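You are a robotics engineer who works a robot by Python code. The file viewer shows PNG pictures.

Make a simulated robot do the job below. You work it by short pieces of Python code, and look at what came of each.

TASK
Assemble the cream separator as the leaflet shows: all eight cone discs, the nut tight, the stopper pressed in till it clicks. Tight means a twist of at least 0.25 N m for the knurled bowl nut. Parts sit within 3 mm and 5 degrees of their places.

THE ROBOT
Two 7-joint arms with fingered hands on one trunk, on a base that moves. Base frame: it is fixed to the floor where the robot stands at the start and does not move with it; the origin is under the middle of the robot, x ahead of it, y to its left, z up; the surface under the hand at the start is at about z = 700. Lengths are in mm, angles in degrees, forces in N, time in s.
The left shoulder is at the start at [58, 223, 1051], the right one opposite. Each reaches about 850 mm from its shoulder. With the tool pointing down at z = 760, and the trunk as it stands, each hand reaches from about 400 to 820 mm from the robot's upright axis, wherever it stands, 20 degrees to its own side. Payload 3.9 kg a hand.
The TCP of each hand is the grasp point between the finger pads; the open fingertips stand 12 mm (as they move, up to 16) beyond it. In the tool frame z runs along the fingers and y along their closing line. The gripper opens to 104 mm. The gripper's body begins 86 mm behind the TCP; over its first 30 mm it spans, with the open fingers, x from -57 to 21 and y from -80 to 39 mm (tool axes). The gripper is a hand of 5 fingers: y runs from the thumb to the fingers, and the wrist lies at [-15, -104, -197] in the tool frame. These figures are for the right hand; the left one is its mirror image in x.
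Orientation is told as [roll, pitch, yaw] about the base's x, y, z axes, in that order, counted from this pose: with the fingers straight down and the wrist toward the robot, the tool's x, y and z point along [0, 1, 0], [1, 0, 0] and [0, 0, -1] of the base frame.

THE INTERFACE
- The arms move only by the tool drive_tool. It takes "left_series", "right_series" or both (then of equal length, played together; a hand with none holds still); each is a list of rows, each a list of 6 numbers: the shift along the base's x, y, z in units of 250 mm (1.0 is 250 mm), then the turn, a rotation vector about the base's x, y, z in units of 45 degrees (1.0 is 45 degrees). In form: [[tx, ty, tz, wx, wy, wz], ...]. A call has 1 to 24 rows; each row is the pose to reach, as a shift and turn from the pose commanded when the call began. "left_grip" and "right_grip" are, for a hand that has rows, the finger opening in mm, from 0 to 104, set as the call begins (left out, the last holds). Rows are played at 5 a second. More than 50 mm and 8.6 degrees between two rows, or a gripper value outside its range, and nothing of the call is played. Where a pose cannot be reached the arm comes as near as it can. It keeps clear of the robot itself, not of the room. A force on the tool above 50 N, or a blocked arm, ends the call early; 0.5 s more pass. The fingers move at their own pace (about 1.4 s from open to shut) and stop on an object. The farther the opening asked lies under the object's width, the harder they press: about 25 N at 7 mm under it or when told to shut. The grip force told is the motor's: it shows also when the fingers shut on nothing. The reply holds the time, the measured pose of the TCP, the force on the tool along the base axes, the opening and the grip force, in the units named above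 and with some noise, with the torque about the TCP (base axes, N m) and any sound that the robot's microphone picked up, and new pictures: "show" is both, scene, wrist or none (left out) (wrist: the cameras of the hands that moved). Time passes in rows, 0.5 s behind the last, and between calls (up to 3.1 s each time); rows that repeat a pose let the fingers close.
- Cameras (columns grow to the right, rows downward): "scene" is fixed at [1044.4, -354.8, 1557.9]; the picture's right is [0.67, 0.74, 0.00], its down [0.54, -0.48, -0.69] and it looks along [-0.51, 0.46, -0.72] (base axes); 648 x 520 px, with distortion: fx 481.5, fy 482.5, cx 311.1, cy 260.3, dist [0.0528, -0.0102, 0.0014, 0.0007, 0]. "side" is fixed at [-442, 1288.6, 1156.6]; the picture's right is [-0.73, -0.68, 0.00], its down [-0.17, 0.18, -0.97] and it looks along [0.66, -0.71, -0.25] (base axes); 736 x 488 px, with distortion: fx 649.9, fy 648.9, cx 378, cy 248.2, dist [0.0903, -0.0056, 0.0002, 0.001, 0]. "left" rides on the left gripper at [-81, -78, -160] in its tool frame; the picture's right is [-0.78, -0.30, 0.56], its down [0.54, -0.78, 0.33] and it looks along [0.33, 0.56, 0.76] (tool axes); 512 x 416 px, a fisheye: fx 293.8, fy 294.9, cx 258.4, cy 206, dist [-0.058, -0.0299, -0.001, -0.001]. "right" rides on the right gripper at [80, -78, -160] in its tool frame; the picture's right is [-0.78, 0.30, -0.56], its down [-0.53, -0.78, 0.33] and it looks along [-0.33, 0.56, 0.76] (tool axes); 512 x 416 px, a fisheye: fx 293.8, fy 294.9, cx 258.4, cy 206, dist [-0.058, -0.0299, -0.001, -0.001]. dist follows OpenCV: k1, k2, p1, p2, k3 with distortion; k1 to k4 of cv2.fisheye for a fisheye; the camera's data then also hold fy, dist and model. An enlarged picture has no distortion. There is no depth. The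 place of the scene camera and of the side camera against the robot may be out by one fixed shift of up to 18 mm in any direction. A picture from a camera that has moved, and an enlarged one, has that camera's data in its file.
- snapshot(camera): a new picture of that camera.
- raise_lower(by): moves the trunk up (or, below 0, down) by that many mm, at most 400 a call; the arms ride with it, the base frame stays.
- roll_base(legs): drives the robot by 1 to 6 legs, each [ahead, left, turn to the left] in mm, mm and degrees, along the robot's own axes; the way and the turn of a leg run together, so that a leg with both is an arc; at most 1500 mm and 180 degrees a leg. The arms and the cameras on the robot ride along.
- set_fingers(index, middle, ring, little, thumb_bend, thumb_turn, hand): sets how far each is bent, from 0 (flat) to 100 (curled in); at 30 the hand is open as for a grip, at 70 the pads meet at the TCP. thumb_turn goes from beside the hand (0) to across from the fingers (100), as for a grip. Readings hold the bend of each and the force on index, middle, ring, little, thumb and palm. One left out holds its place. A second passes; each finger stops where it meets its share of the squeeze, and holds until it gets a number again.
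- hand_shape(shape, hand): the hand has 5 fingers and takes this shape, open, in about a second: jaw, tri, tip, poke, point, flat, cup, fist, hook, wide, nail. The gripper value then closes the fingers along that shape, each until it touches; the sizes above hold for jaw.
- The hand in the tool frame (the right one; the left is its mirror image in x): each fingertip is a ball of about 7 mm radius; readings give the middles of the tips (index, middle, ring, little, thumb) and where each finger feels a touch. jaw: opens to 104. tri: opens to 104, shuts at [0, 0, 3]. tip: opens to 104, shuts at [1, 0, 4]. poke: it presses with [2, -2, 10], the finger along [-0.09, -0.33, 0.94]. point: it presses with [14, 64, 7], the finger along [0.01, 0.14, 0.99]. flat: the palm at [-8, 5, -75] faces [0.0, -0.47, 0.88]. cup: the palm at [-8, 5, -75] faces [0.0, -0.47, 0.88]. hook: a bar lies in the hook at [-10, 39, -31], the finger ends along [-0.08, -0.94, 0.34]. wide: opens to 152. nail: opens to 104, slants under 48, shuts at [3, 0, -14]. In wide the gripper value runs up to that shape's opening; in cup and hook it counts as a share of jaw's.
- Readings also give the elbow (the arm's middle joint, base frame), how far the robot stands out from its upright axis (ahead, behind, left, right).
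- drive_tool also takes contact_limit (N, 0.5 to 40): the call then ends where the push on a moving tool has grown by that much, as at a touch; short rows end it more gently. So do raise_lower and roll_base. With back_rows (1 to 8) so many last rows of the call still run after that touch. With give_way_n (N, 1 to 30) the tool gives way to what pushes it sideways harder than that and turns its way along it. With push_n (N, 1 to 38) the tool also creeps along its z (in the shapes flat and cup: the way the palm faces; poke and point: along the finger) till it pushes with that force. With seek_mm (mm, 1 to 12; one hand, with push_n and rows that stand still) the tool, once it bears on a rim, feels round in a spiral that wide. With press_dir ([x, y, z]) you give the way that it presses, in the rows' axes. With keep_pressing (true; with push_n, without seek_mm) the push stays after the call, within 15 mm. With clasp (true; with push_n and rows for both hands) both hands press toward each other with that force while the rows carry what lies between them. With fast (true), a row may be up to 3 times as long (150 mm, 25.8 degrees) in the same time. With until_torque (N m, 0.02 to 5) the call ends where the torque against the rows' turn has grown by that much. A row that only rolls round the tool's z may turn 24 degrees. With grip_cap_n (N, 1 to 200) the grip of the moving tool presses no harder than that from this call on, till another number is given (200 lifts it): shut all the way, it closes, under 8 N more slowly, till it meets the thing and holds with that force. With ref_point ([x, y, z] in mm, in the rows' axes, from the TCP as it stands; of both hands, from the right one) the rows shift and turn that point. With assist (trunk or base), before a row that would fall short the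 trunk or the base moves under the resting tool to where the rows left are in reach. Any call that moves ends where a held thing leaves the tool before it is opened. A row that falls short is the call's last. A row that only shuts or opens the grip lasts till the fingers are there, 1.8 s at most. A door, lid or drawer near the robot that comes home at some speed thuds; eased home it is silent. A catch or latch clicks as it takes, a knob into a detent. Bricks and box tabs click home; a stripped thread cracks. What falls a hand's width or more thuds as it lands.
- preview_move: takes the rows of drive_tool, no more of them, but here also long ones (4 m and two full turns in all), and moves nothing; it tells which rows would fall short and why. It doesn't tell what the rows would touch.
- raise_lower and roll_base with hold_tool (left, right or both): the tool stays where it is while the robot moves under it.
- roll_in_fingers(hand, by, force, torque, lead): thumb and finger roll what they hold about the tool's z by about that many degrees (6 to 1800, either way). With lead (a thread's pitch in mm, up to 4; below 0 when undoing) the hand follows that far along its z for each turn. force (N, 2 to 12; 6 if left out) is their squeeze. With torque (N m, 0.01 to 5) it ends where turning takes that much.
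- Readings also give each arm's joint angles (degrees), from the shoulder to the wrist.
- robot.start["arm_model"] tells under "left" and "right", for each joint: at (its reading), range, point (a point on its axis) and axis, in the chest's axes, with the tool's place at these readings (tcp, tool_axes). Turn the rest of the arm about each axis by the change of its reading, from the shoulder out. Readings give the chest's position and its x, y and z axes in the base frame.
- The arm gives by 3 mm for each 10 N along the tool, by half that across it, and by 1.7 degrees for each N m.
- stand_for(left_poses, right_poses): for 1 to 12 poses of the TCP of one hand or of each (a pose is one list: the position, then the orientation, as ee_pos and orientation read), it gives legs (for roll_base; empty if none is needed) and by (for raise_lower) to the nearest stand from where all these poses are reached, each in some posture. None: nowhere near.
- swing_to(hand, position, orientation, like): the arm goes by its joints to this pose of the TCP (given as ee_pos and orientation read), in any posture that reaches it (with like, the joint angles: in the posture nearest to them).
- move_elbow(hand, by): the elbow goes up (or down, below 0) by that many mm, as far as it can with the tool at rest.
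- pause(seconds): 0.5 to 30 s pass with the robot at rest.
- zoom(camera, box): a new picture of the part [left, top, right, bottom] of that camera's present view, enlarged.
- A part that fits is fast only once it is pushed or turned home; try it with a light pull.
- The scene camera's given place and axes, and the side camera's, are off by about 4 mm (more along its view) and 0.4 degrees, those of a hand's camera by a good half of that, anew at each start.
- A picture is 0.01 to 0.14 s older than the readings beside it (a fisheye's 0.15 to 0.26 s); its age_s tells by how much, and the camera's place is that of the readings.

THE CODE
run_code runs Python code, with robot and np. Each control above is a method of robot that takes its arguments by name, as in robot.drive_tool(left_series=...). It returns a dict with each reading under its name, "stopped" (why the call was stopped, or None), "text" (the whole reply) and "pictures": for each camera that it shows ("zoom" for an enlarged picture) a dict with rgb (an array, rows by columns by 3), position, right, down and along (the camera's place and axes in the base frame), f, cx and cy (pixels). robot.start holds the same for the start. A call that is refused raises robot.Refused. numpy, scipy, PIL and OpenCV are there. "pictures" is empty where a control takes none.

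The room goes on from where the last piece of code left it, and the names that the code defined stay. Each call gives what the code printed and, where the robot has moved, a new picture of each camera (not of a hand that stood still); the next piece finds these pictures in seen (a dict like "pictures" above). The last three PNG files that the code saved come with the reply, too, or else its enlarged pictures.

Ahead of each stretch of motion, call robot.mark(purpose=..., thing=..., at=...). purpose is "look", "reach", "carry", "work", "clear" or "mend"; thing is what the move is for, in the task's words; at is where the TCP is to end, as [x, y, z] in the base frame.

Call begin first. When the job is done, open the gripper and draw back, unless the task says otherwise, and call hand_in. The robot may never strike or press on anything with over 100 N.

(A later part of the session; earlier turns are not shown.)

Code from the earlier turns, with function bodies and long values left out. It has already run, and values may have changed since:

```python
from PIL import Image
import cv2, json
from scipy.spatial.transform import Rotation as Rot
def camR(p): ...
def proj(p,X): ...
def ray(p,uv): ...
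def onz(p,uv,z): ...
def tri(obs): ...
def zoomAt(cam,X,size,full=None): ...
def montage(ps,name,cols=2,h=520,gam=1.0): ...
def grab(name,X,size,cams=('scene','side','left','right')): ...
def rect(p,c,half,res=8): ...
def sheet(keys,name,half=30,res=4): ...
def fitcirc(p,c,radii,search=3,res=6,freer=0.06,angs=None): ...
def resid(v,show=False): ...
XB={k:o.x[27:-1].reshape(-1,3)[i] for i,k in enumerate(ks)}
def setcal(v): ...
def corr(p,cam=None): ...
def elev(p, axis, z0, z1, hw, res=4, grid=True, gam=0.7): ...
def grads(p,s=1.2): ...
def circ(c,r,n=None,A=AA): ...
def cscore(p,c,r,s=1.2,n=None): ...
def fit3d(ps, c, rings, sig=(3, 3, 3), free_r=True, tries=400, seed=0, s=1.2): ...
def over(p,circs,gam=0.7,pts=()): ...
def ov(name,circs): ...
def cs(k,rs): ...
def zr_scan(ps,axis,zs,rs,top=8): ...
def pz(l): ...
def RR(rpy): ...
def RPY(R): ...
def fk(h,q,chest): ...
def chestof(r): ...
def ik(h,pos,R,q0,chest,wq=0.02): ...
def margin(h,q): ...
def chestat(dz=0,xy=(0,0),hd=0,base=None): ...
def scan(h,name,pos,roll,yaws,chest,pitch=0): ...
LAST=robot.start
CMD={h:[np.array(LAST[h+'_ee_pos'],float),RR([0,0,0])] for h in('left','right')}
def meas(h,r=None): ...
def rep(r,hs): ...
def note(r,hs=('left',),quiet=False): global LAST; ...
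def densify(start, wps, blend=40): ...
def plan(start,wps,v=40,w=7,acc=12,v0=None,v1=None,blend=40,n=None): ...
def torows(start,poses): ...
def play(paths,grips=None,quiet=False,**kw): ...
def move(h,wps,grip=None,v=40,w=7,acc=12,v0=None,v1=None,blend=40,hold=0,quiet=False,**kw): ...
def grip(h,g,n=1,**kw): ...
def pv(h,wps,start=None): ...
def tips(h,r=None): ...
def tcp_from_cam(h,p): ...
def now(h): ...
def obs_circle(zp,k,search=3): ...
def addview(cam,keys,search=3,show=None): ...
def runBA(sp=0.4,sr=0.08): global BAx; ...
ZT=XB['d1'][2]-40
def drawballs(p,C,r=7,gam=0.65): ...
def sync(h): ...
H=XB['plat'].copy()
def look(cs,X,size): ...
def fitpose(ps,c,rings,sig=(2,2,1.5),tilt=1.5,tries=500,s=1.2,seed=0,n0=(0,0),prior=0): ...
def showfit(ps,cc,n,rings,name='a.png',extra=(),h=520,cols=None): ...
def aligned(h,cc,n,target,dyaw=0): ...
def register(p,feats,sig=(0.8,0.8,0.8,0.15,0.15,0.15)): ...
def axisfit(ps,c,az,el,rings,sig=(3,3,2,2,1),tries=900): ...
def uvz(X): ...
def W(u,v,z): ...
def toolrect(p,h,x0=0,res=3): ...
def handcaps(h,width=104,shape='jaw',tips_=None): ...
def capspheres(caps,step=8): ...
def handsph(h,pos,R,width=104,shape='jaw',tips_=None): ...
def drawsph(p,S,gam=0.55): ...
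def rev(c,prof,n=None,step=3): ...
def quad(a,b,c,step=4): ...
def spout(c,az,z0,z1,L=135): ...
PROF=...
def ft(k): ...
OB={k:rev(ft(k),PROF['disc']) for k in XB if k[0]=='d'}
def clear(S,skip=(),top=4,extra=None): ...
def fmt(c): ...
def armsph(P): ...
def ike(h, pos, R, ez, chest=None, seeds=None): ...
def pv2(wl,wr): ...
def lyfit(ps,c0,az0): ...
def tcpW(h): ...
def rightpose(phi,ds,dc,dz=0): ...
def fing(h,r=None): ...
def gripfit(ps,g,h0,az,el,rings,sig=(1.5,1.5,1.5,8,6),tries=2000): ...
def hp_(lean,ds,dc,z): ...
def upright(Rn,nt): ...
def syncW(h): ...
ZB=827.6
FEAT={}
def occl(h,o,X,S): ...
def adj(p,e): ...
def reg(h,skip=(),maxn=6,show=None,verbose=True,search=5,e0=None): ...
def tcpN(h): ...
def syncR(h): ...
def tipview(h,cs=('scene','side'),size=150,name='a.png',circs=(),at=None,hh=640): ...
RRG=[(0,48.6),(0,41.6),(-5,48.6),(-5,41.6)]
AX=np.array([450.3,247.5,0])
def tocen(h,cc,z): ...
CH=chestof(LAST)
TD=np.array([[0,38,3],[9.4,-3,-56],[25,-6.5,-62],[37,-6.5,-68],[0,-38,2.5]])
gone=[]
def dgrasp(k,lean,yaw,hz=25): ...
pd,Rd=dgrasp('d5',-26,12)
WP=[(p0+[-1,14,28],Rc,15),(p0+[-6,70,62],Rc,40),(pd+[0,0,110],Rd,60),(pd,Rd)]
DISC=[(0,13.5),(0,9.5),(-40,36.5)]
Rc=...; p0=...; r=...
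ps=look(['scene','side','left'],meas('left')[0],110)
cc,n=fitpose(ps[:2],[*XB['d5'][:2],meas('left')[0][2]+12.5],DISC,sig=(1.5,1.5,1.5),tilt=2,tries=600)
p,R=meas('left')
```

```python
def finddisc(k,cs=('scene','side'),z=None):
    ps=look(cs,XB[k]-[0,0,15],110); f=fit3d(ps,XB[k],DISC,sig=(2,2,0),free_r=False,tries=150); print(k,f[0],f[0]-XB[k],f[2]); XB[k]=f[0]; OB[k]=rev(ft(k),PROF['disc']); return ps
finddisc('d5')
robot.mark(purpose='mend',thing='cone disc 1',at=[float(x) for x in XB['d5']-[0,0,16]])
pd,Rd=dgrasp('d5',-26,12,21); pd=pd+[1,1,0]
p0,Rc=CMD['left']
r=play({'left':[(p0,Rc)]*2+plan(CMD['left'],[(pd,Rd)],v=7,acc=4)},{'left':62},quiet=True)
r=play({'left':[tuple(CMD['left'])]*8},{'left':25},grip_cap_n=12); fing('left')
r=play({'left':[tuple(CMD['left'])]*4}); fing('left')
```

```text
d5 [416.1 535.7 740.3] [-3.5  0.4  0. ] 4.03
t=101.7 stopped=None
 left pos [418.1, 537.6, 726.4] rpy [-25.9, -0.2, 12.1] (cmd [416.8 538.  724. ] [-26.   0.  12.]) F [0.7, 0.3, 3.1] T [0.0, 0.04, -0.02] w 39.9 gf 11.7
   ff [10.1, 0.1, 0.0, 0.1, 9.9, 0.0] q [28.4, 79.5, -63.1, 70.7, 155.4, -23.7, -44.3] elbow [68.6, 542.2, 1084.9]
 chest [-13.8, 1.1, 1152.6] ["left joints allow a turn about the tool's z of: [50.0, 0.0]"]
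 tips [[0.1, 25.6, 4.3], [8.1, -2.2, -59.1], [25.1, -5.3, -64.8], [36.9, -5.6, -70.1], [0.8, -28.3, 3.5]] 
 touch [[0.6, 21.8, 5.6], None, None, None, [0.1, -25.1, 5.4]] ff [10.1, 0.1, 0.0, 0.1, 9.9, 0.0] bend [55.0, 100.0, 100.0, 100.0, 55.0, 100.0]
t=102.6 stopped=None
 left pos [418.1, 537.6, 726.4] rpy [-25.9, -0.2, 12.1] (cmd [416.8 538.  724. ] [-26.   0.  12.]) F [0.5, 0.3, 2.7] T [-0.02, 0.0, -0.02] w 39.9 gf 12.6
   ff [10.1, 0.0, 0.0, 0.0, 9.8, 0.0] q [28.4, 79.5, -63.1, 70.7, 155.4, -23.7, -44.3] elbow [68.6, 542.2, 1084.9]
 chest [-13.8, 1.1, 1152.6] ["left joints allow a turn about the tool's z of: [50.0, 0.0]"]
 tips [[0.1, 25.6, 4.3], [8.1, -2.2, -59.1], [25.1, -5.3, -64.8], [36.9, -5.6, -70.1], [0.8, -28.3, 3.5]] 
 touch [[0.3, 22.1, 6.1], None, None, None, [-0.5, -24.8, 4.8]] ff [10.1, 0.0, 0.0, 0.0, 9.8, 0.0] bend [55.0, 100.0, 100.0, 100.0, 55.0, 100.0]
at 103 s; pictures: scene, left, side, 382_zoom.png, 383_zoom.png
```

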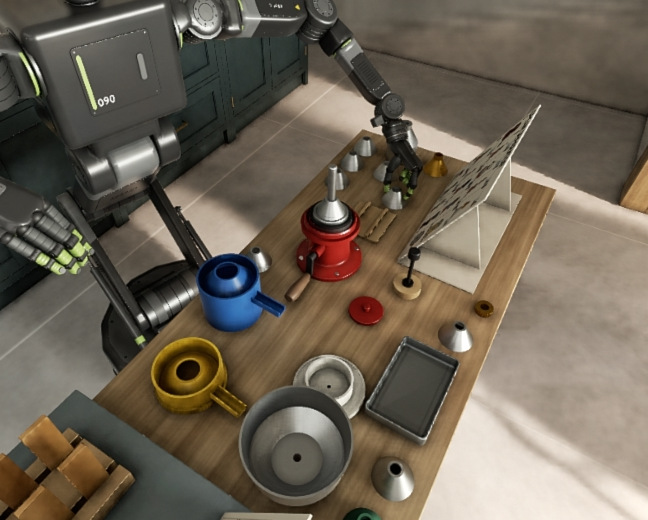

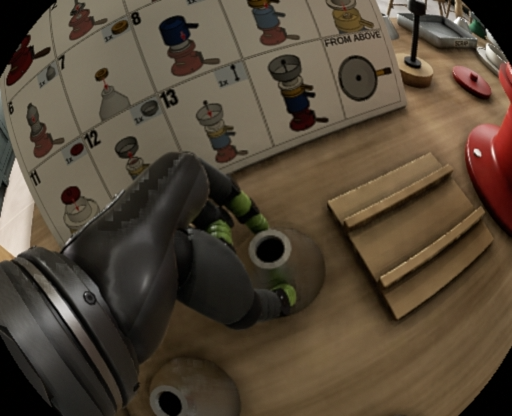

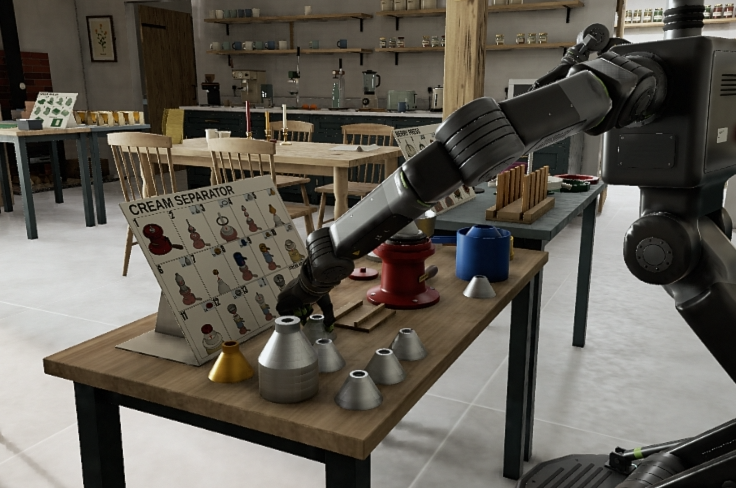

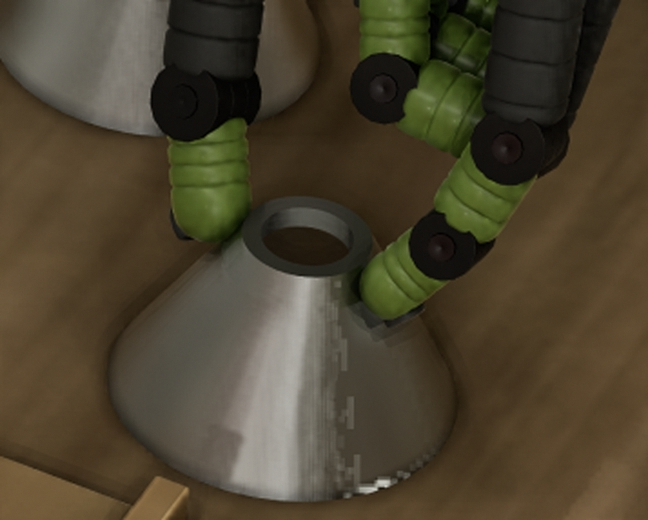

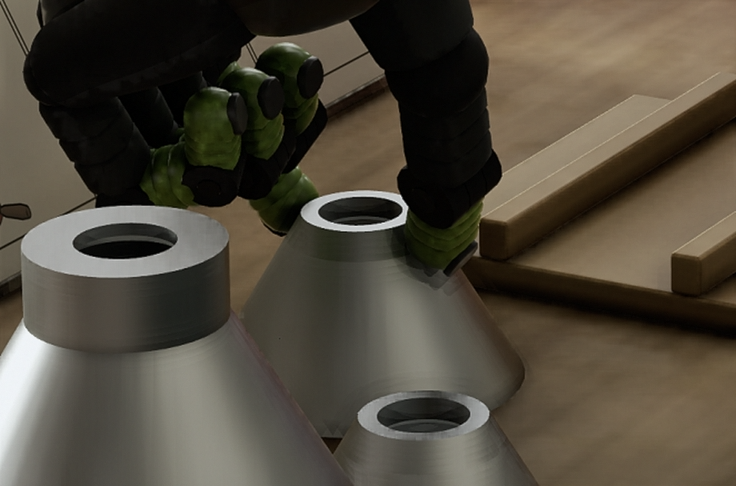

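```python
p0,Rc=CMD['left']
r=play({'left':[(p0+[0,0,z],Rc) for z in(1,2,3,4,5,5,5,5)]}); fing('left')
ps=look(['scene','side'],XB['d5']-[0,0,12],100)
cc,n=fitpose(ps,XB['d5']+[0,0,1],DISC,sig=(1,1,2),tilt=1,tries=400); showfit(ps,cc,n,DISC,cols=2)
```

```text
t=104.3 stopped=None
 left pos [417.9, 538.0, 731.7] rpy [-25.9, -0.1, 12.2] (cmd [416.8 538.  729. ] [-26.   0.  12.]) F [-0.1, -0.6, 3.2] T [0.02, -0.01, 0.0] w 37.3 gf 12.0
   ff [9.8, 0.0, 0.1, 0.1, 10.2, 0.0] q [24.1, 79.8, -57.4, 71.7, 151.4, -23.9, -41.0] elbow [64.4, 542.5, 1082.1]
 chest [-14.0, 1.4, 1152.7] ["left joints allow a turn about the tool's z of: [50.0, 0.0]"]
 tips [[-1.5, 23.4, 3.3], [8.1, -2.2, -59.1], [24.3, -4.5, -66.3], [37.6, -5.9, -70.8], [-1.3, -25.8, 3.0]] 
 touch [[1.1, 20.3, 5.4], None, None, None, [-0.3, -20.4, 5.2]] ff [9.8, 0.0, 0.1, 0.1, 10.2, 0.0] bend [57.0, 100.0, 100.0, 100.0, 55.0, 100.0]
fit [414.0, 535.34, 740.33] tilt [0.23, 0.11] score 3.85
at 104 s; pictures: scene, left, side, a.png
```

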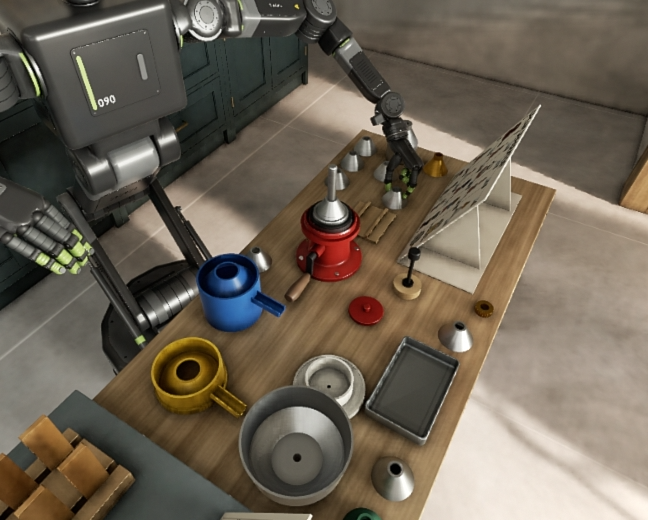

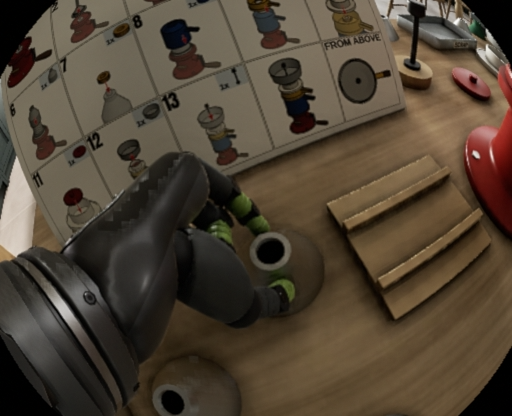

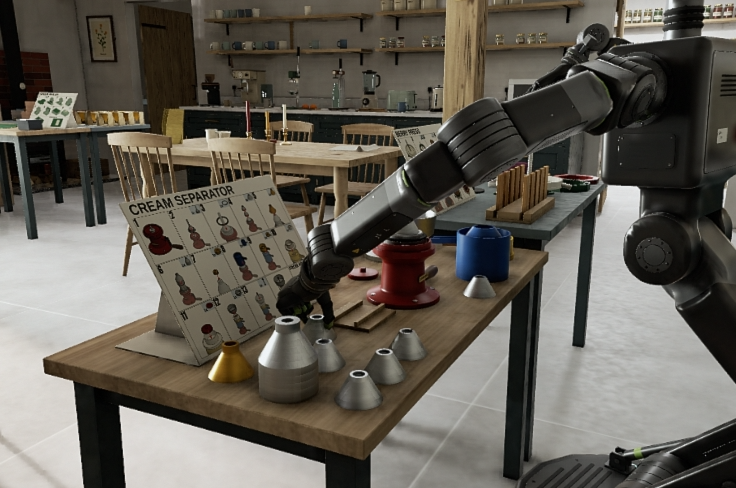

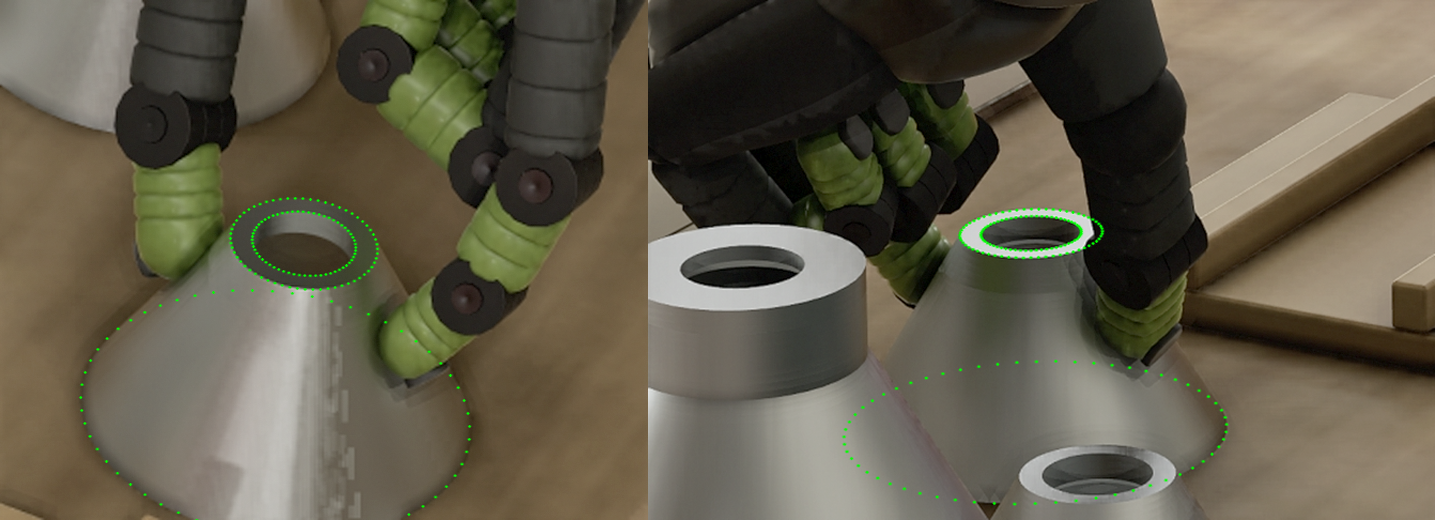

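```python
XB['d5'][:2]=cc[:2]; OB['d5']=rev(ft('d5'),PROF['disc'])
Rv=RR([0,0,12]); hov=XB['d5']+Rv[:,1]*21+[0,0,30]
robot.mark(purpose='mend',thing='cone disc 1',at=[float(x) for x in hov-[0,0,35]])
syncR('left'); p0,Rc=CMD['left']
WP=[(p0,Rc),(p0+[2,3,25],Rc,10),(hov,Rv)]
pv('left',WP[1:]+[(hov+[0,0,260],Rv),([465,235,1030],[0,0,-30]),([465,235,985],None)])
r=play({'left':[(p0,Rc)]+plan(CMD['left'],WP[1:],v=16,w=6,acc=6)},{'left':48})
r=note(robot.set_fingers(hand='left',index=75,thumb_bend=58),quiet=True); fing('left')
tipview('left',('scene','side','left'),100,circs=[(XB['d5']+[0,0,dz],r_) for dz,r_ in DISC],hh=500,at=meas('left')[0]-Rv[:,1]*12-[0,0,5])
```

```text
every row is in reach
left fingertips at the last pose, as now bent (base frame): [[485.0, 222.0, 980.0], [466.0, 243.0, 1041.0], [474.0, 258.0, 1049.0], [478.0, 270.0, 1054.0], [441.0, 247.0, 980.0]]
t=107.5 stopped=None
 left pos [434.6, 538.4, 769.4] rpy [0.0, 0.4, 11.8] (cmd [434.5 539.7 770.3] [ 0.  0. 12.]) F [-0.5, -1.3, 0.7] T [0.04, -0.01, -0.01] w 48.2 gf 0.1
   ff [0.0, 0.1, 0.0, 0.1, 0.1, 0.0] q [42.3, 84.0, -68.0, 91.1, 59.8, -28.5, 37.5] elbow [66.9, 546.1, 1118.2]
 chest [-13.5, 1.5, 1152.7] ["left joints allow a turn about the tool's z of: [0.0, -170.0]"]
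 tips [[-7.6, 9.4, -0.3], [8.6, -3.5, -47.0], [25.2, -7.1, -55.5], [35.9, -7.6, -62.2], [-0.8, -25.2, 2.6]] 
 touch None ff [0.0, 0.0, 0.0, 0.0, 0.0, 0.0] bend [71.0, 93.0, 95.0, 96.0, 56.0, 100.0]
at 109 s; pictures: scene, left, side, a.png
```

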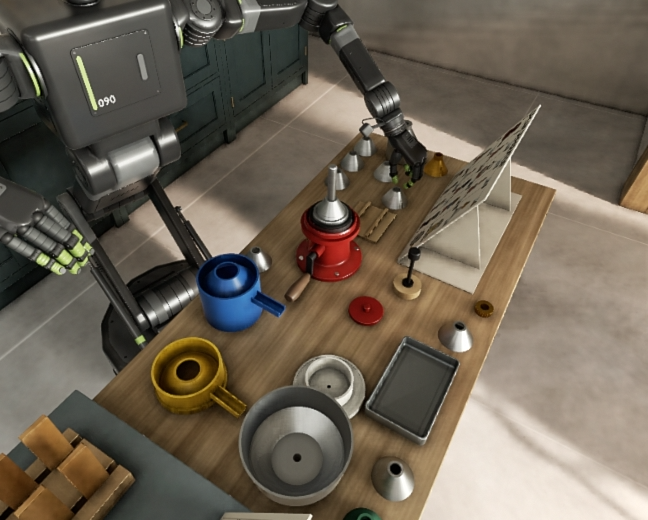

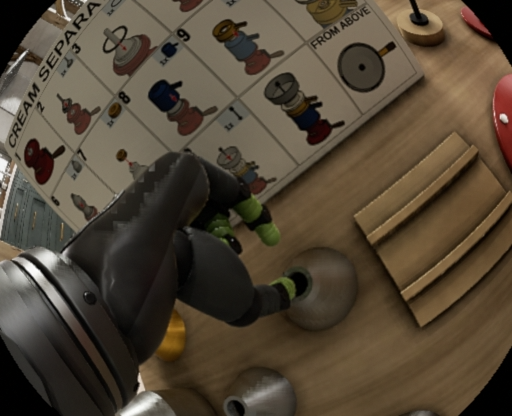

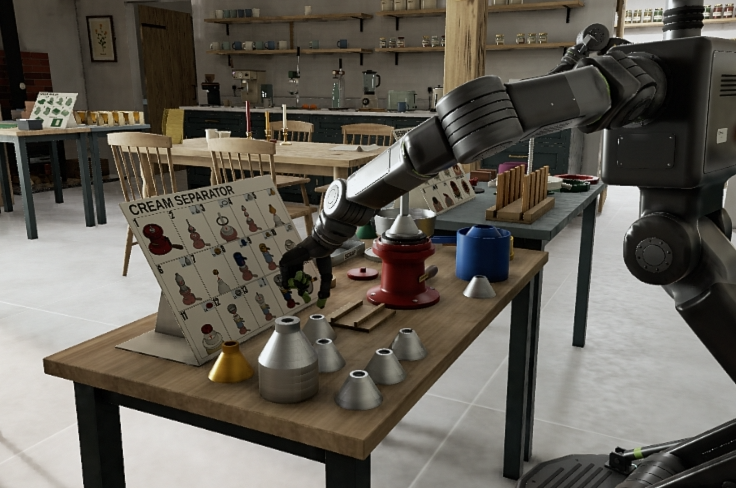

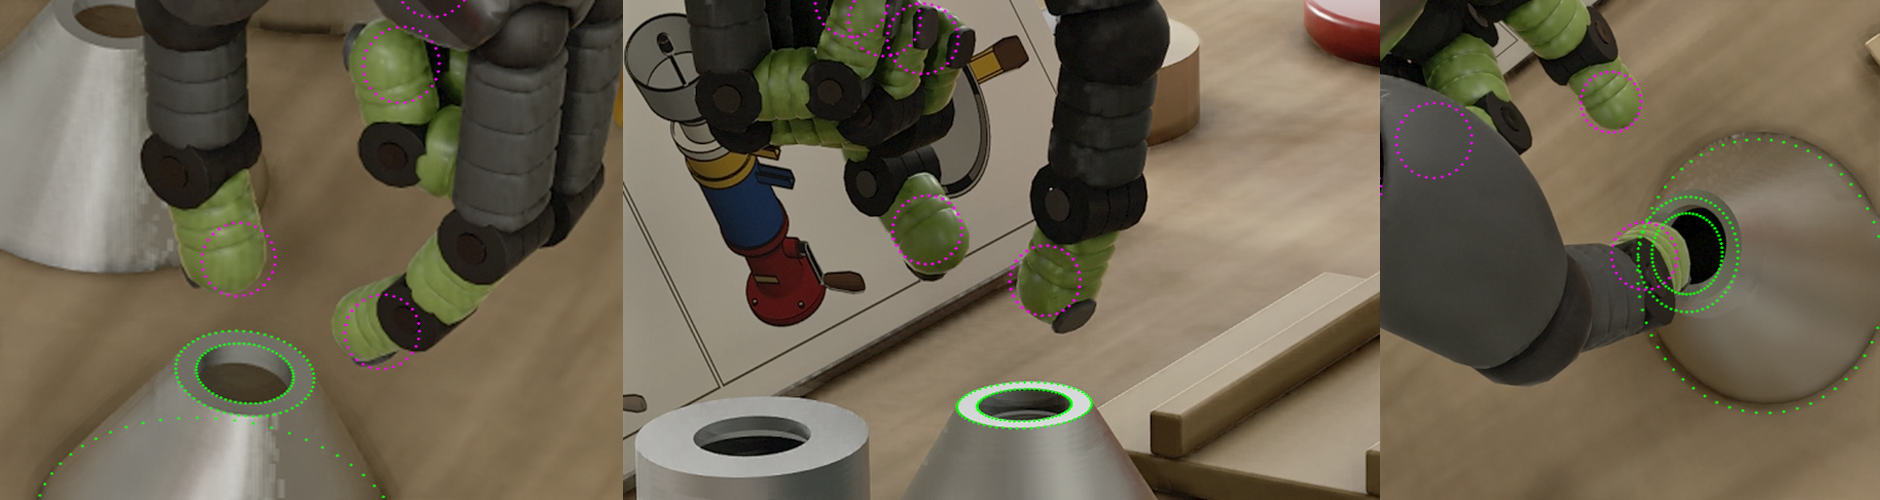

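```python
r=note(robot.set_fingers(hand='left',index=80,thumb_bend=61,thumb_turn=92),quiet=True); fing('left'); print(r['time'])
tipview('left',('scene','side','left'),100,circs=[(XB['d5']+[0,0,dz],r_) for dz,r_ in DISC],hh=500,at=meas('left')[0]-Rv[:,1]*12-[0,0,5])
```

```text
tips [[-5.5, -10.8, -12.0], [8.6, -3.5, -47.0], [25.2, -7.1, -55.5], [35.9, -7.6, -62.2], [-11.2, -20.9, 3.0]] 
 touch None ff [0.1, 0.0, 0.1, 0.0, 0.0, 0.0] bend [79.0, 93.0, 95.0, 96.0, 61.0, 96.0]
110.1
at 110 s; pictures: scene, left, side, a.png
```

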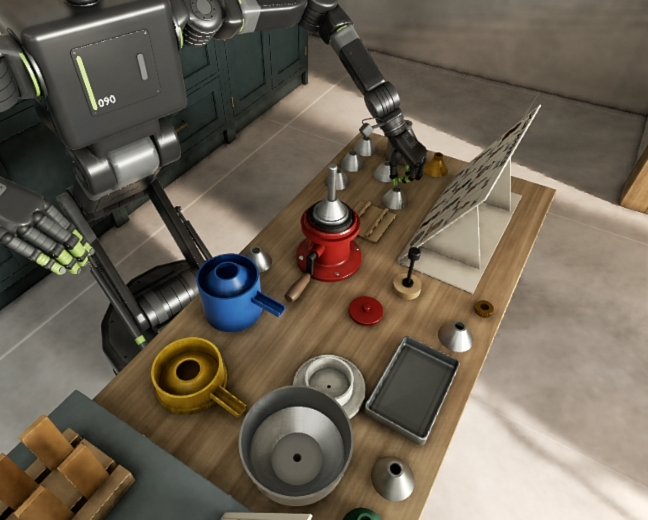

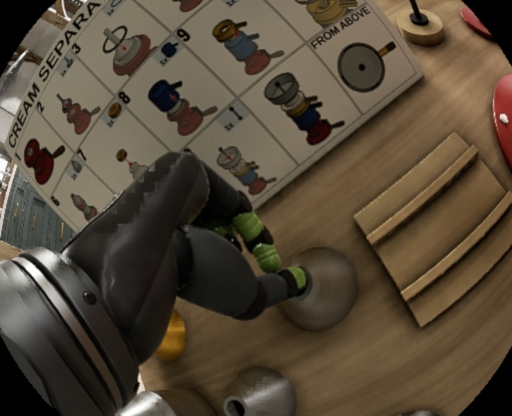

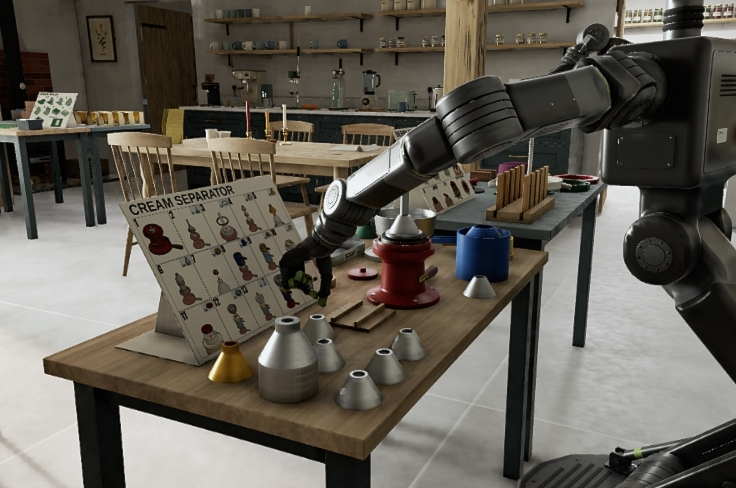

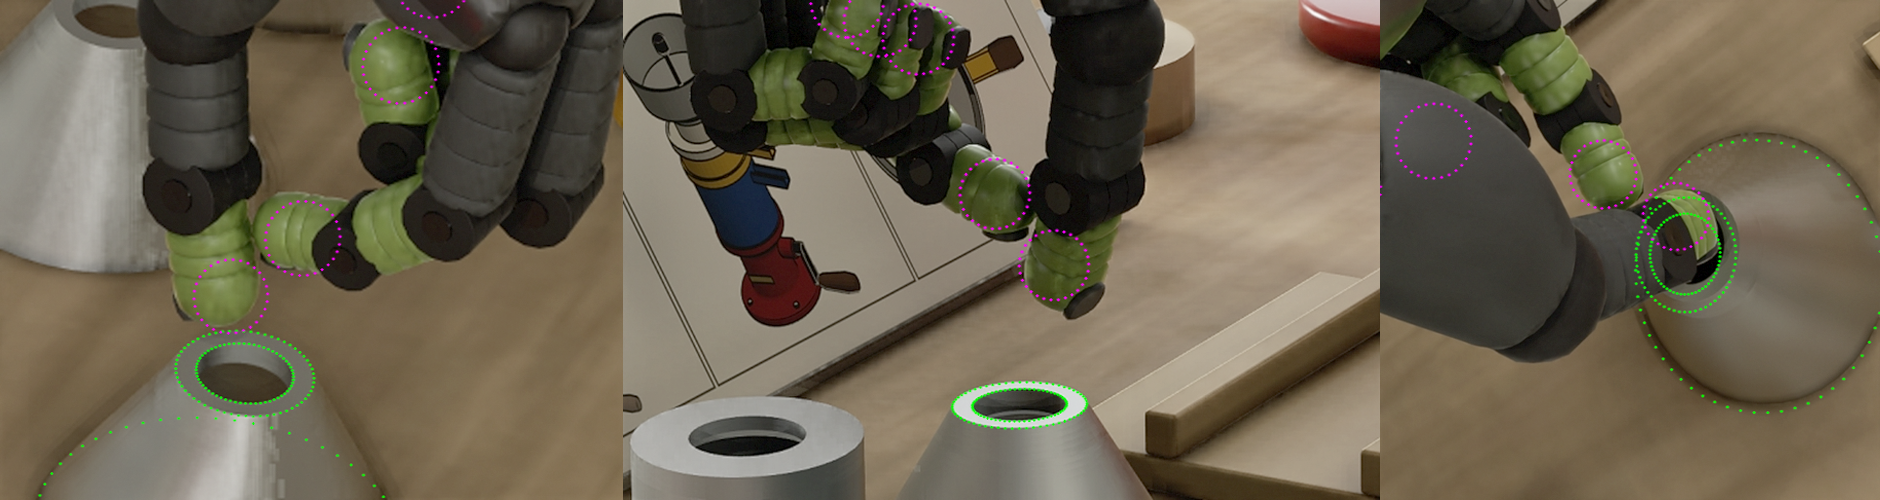

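```python
r=note(robot.set_fingers(hand='left',index=78,thumb_bend=56,thumb_turn=96),quiet=True); fing('left'); print(r['time'],meas('left')[0],tips('left')[[0,4]],XB['d5'])
TH=tips('left')[4]
ps=look(['scene','side'],TH-[0,0,5],70)
ims=[]
for p in ps:
    im=elev(p,TH,TH[2]-35,TH[2]+30,35,9,gam=0.6); 
    cv2.circle(im,(35*9,30*9),7*9,(255,0,255),1); ims.append(im)
Image.fromarray(np.hstack(ims)).save('a.png')
```

```text
tips [[-5.5, -9.5, -10.3], [8.6, -3.5, -47.0], [25.2, -7.1, -55.5], [35.9, -7.6, -62.2], [-5.1, -26.4, 2.8]] 
 touch None ff [0.1, 0.0, 0.0, 0.1, 0.0, 0.0] bend [78.0, 93.0, 95.0, 96.0, 55.0, 98.0]
111.0 [434.5 538.7 769.3] [[426.4 531.4 779.7]
 [409.7 528.3 766.7]] [414.  535.3 740.3]
at 111 s; pictures: scene, left, side, a.png
```

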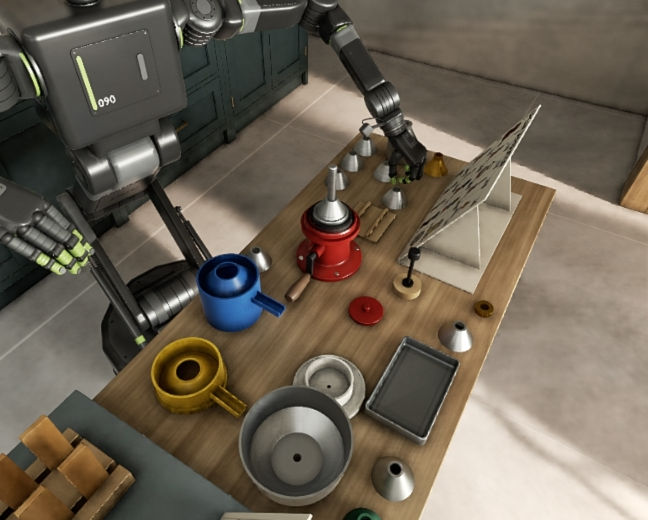

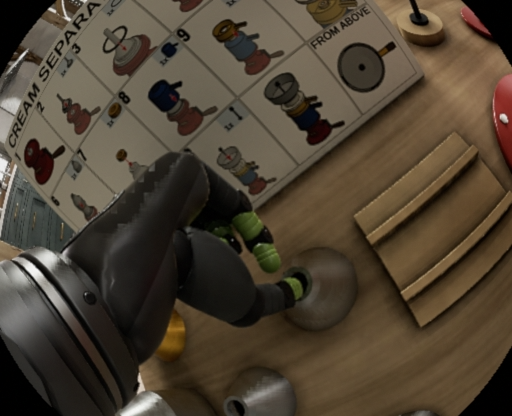

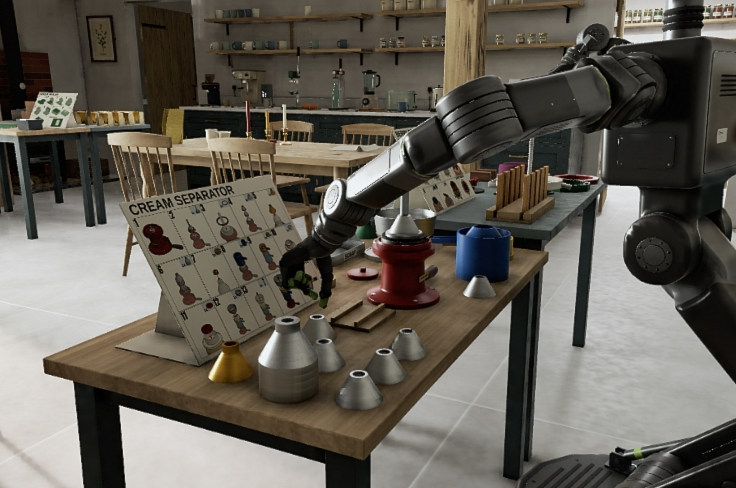

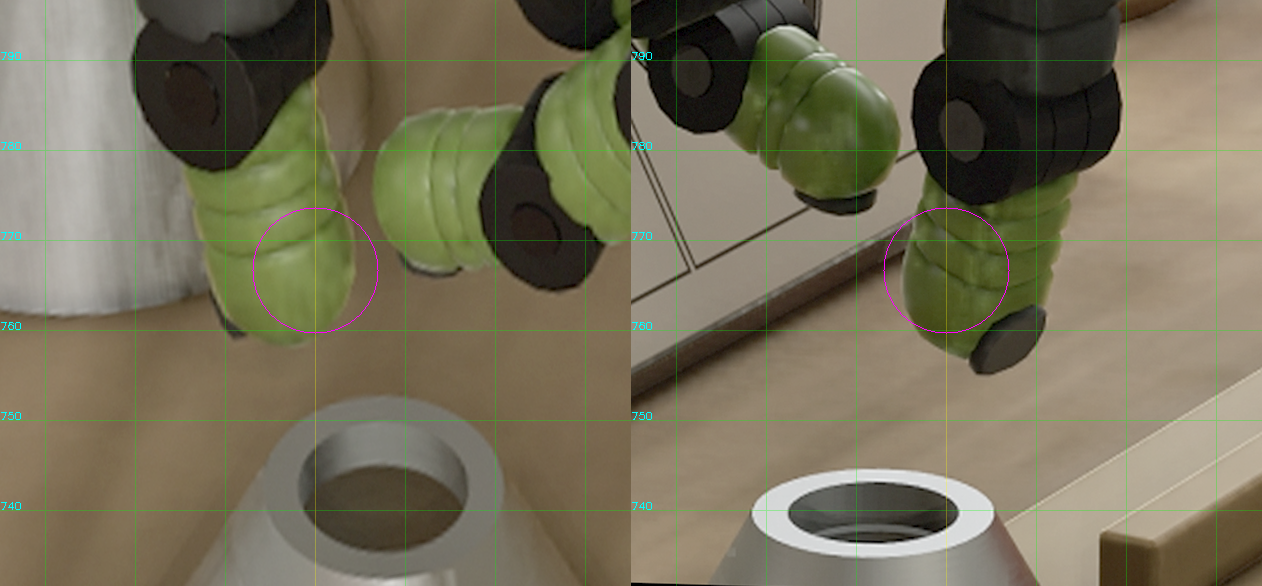

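```python
r=note(robot.set_fingers(hand='left',index=76,thumb_bend=55),quiet=True); fing('left')
syncR('left')
Rd=RR([0,0,12]); Rd=Rot.from_rotvec(Rd[:,0]*np.radians(4)).as_matrix()@Rd; print(RPY(Rd),Rd[:,1])
thv=np.array(r['left_fingertips'][4])+[0,-2.6,0]
offW=np.array([-1.7,-0.1,-0.6])
tgt=XB['d5']+Rd[:,1]*[1,1,0]*0.6+[0,0,12]
r=move('left',[(tgt-Rd@thv-offW,Rd)],v=8,w=2.5,acc=4,grip_cap_n=5); fing('left')
def thumbview(h,X,name='a.png',cs=('scene','side'),extra=()):
    p_,R_=meas(h); TH=p_+R_@(np.array(LAST[h+'_fingertips'][4])+[0,-2.6,0]); ims=[]
    for p in look(cs,(TH+X)/2,70):
        d=TH-p['position']; S=np.array([np.r_[TH,7.8]])
        ims.append(drawballs({**p,'rgb':over(p,[(X,13.5),(X,9.5)]+list(extra),1)},[TH],7.8,0.55))
    montage(ims,name,h=560,cols=len(cs)); print('thumb centre by reading',TH,'minus hole',TH-X); return TH
thumbview('left',XB['d5'])
```

```text
tips [[-4.6, -5.4, -5.3], [8.6, -3.5, -47.0], [25.2, -7.1, -55.5], [35.9, -7.6, -62.2], [-5.1, -28.2, 3.8]] 
 touch None ff [0.1, 0.0, 0.0, 0.0, 0.1, 0.0] bend [76.0, 93.0, 95.0, 96.0, 55.0, 98.0]
[ 0.  4. 12.] [ 1.   0.2 -0.1]
t=113.1 stopped=None
 left pos [444.3, 547.7, 754.4] rpy [-0.2, 3.7, 11.7] (cmd [445.5 547.  754.5] [ 0.  4. 12.]) F [0.4, 0.3, 0.0] T [0.01, -0.01, -0.01] w 9.9 gf 0.1
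   ff [0.0, 0.0, 0.0, 0.1, 0.0, 0.1] q [44.1, 79.7, -67.7, 83.9, 68.3, -31.7, 27.0] elbow [81.9, 543.6, 1098.1]
 chest [-13.1, 0.9, 1152.2] ["left joints allow a turn about the tool's z of: [0.0, -150.0]"]
 tips [[-4.6, -5.4, -5.3], [8.6, -3.5, -47.0], [25.2, -7.1, -55.5], [35.9, -7.6, -62.2], [-5.0, -29.7, 3.5]] 
 touch None ff [0.0, 0.0, 0.0, 0.1, 0.0, 0.1] bend [76.0, 93.0, 95.0, 96.0, 55.0, 98.0]
thumb centre by reading [413.5 536.2 753. ] minus hole [-0.5  0.9 12.7]
at 113 s; pictures: scene, left, side, a.png
```

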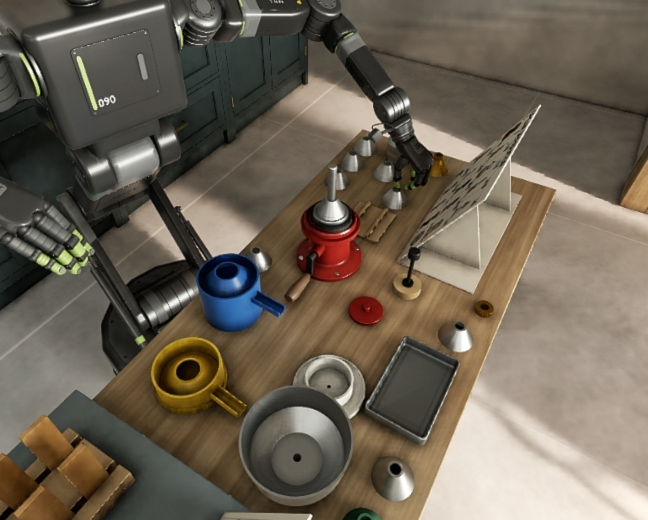

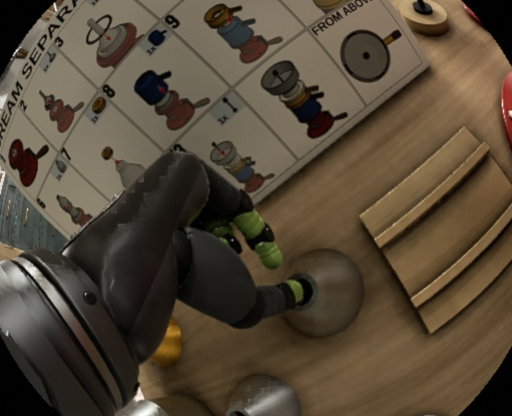

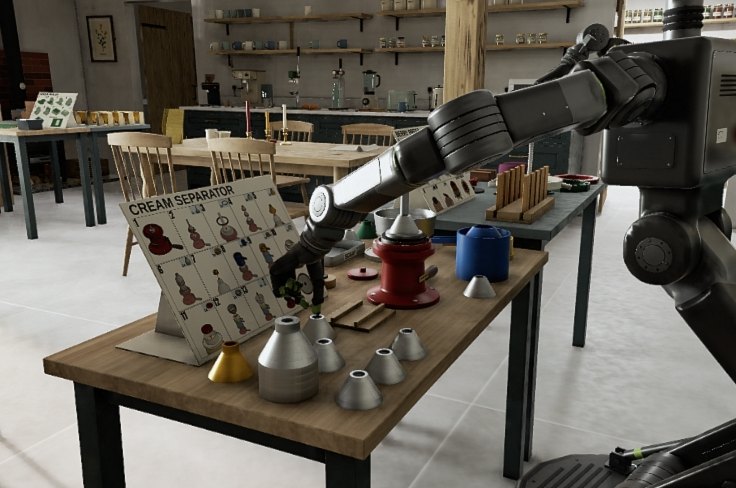

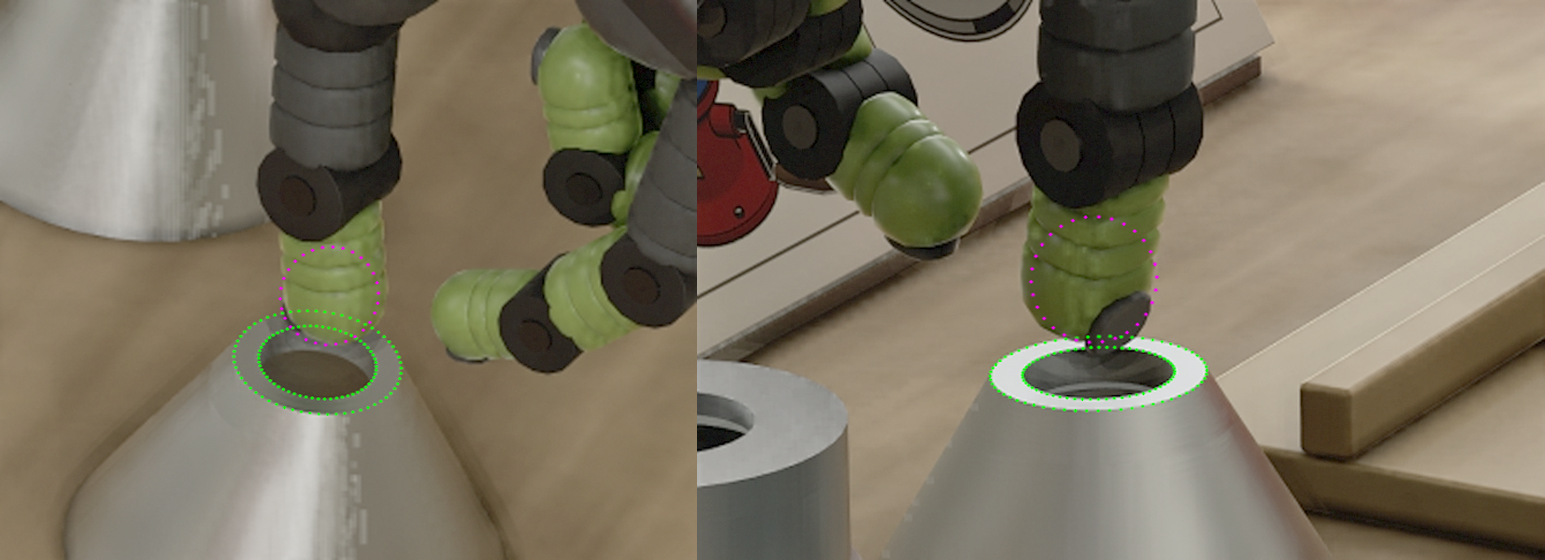

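```python
p0,Rc=CMD['left']
r=move('left',[(p0+[0,-1,-4],None,2),(p0+[0,-1,-18.7],None)],v=5,acc=3,v0=3,v1=2,contact_limit=3); fing('left')
if not r['stopped']:
    r=note(robot.set_fingers(hand='left',thumb_bend=66)); fing('left')
thumbview('left',XB['d5'])
```

```text
t=114.4 stopped=None
 left pos [444.7, 546.4, 735.8] rpy [0.2, 4.0, 11.9] (cmd [445.5 546.  735.8] [ 0.  4. 12.]) F [-0.9, -0.4, -0.3] T [-0.02, -0.01, 0.0] w 9.9 gf 0.4
   ff [0.0, 0.0, 0.0, 0.0, 0.2, 0.0] q [42.8, 77.7, -68.2, 81.9, 66.3, -30.3, 28.2] elbow [86.0, 540.2, 1089.4]
 chest [-13.2, 0.8, 1152.2] ["left joints allow a turn about the tool's z of: [0.0, -140.0]"]
 tips [[-4.6, -5.4, -5.3], [8.6, -3.5, -47.0], [25.2, -7.1, -55.5], [35.9, -7.6, -62.2], [-5.0, -29.7, 3.5]] 
 touch None ff [0.0, 0.0, 0.0, 0.0, 0.2, 0.0] bend [76.0, 93.0, 95.0, 96.0, 55.0, 98.0]
t=115.7 stopped=None
 left pos [444.7, 546.7, 736.3] rpy [0.2, 3.9, 11.9] (cmd [445.5 546.  735.8] [ 0.  4. 12.]) F [-0.2, 0.6, 0.9] T [-0.02, -0.01, 0.01] w 2.6 gf 4.1
   ff [4.1, 0.0, 0.1, 0.0, 3.9, 0.0] q [42.8, 77.7, -68.2, 81.9, 66.4, -30.3, 28.1] elbow [86.0, 540.2, 1089.4]
 chest [-13.4, 0.7, 1152.3] []
 tips [[-4.9, -5.4, -4.0], [8.6, -3.5, -47.0], [25.2, -7.1, -55.5], [35.9, -7.6, -62.2], [-5.5, -20.0, 4.0]] 
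 touch [[-6.3, -7.6, 2.3], None, None, None, [-5.0, -14.7, 0.8]] ff [4.1, 0.0, 0.1, 0.0, 3.9, 0.0] bend [76.0, 93.0, 95.0, 96.0, 64.0, 99.0]
thumb centre by reading [423.5 536.6 733.8] minus hole [ 9.5  1.3 -6.5]
at 116 s; pictures: scene, left, side, a.png
```

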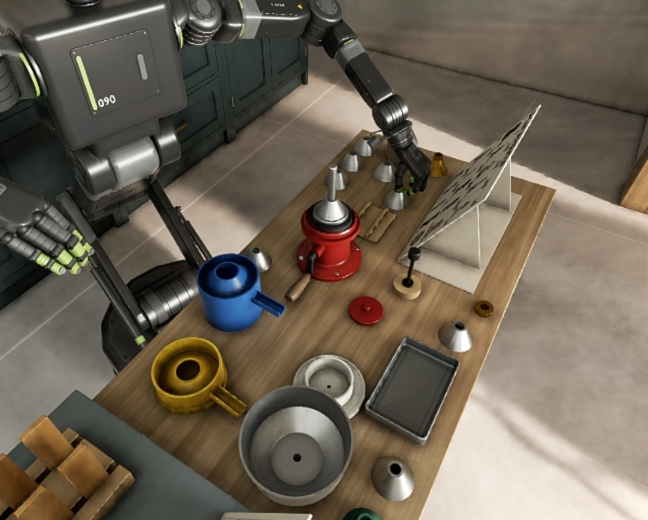

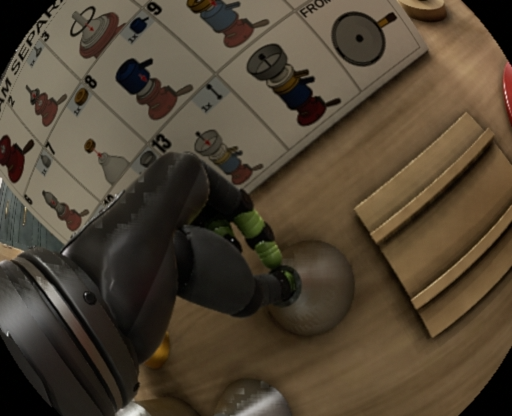

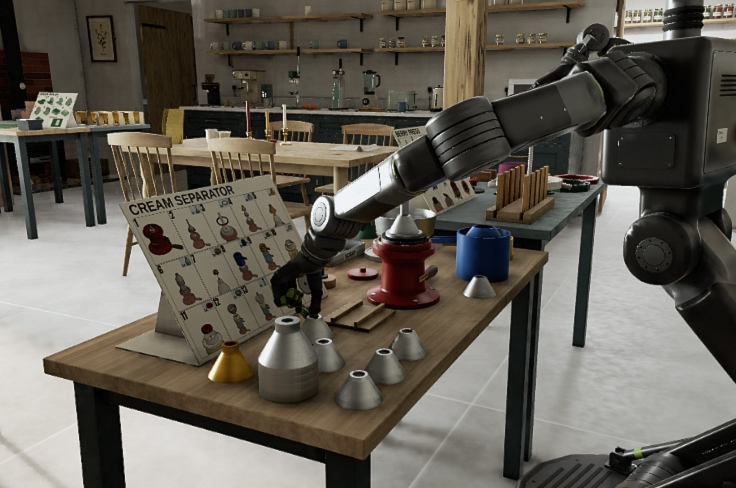

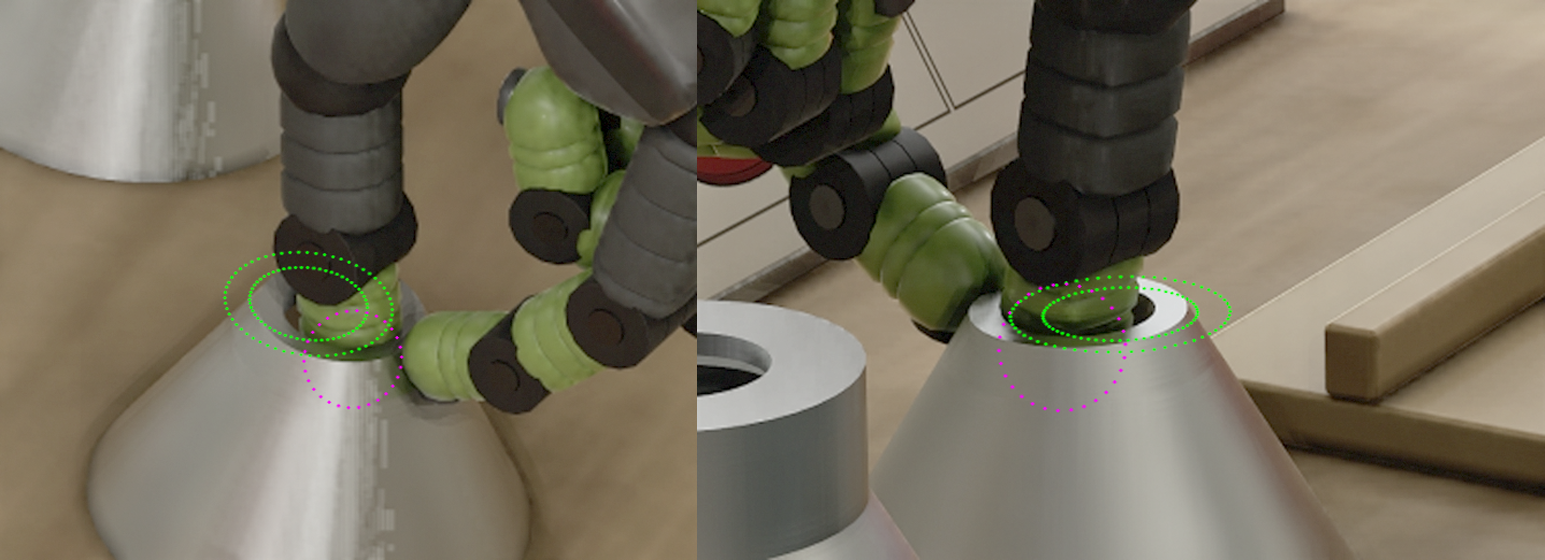

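```python
robot.mark(purpose='carry',thing='cone disc 1',at=[470.,245.,985.])
p0,Rc=CMD['left']
r=move('left',[(p0+[0,0,20],Rc)],v=7,acc=3); fing('left')
def discfit(h,guess,cs=('scene','side'),name='a.png',sig=(1.5,1.5,1.5),tilt=3,n0=(0,0),tries=900):
    ps=look(cs,np.array(guess)-[0,0,14],100)
    cc,n=fitpose(ps,guess,[(0,13.5),(-40,36.5),(0,9.5),(-40,36.5)],sig=sig,tilt=tilt,tries=tries,n0=n0); showfit(ps,cc,n,DISC,name,cols=len(cs),h=500)
    p,R=meas(h); print('top in tool',R.T@(cc-p),'axis in tool',np.round(R.T@n,3).tolist()); return cc,n
cc,n=discfit('left',XB['d5']+[6,1.2,20])
```

```text
t=117.0 stopped=None
 left pos [444.3, 546.6, 755.3] rpy [0.2, 3.9, 11.9] (cmd [445.5 546.  755.8] [ 0.  4. 12.]) F [0.8, 0.3, 0.0] T [-0.02, -0.02, 0.01] w 2.4 gf 3.4
   ff [3.0, 0.1, 0.0, 0.0, 3.2, 0.1] q [43.8, 79.7, -67.2, 84.3, 67.3, -32.5, 27.8] elbow [81.5, 541.4, 1095.0]
 chest [-13.2, 0.8, 1152.2] ["left joints allow a turn about the tool's z of: [0.0, -150.0]"]
 tips [[-5.1, -5.2, -4.5], [8.6, -3.5, -47.0], [25.2, -7.1, -55.5], [35.9, -7.6, -62.2], [-4.8, -18.9, 3.7]] 
 touch [[-7.0, -8.2, 0.2], None, None, None, [-5.7, -13.7, 0.5]] ff [3.0, 0.1, 0.0, 0.0, 3.2, 0.1] bend [75.0, 93.0, 95.0, 96.0, 66.0, 98.0]
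fit [420.01, 537.52, 760.43] tilt [4.76, 0.7] score 2.68
top in tool [ -3.9 -25.9  -3.4] axis in tool [-0.002, 0.016, -1.0]
at 117 s; pictures: scene, left, side, a.png
```

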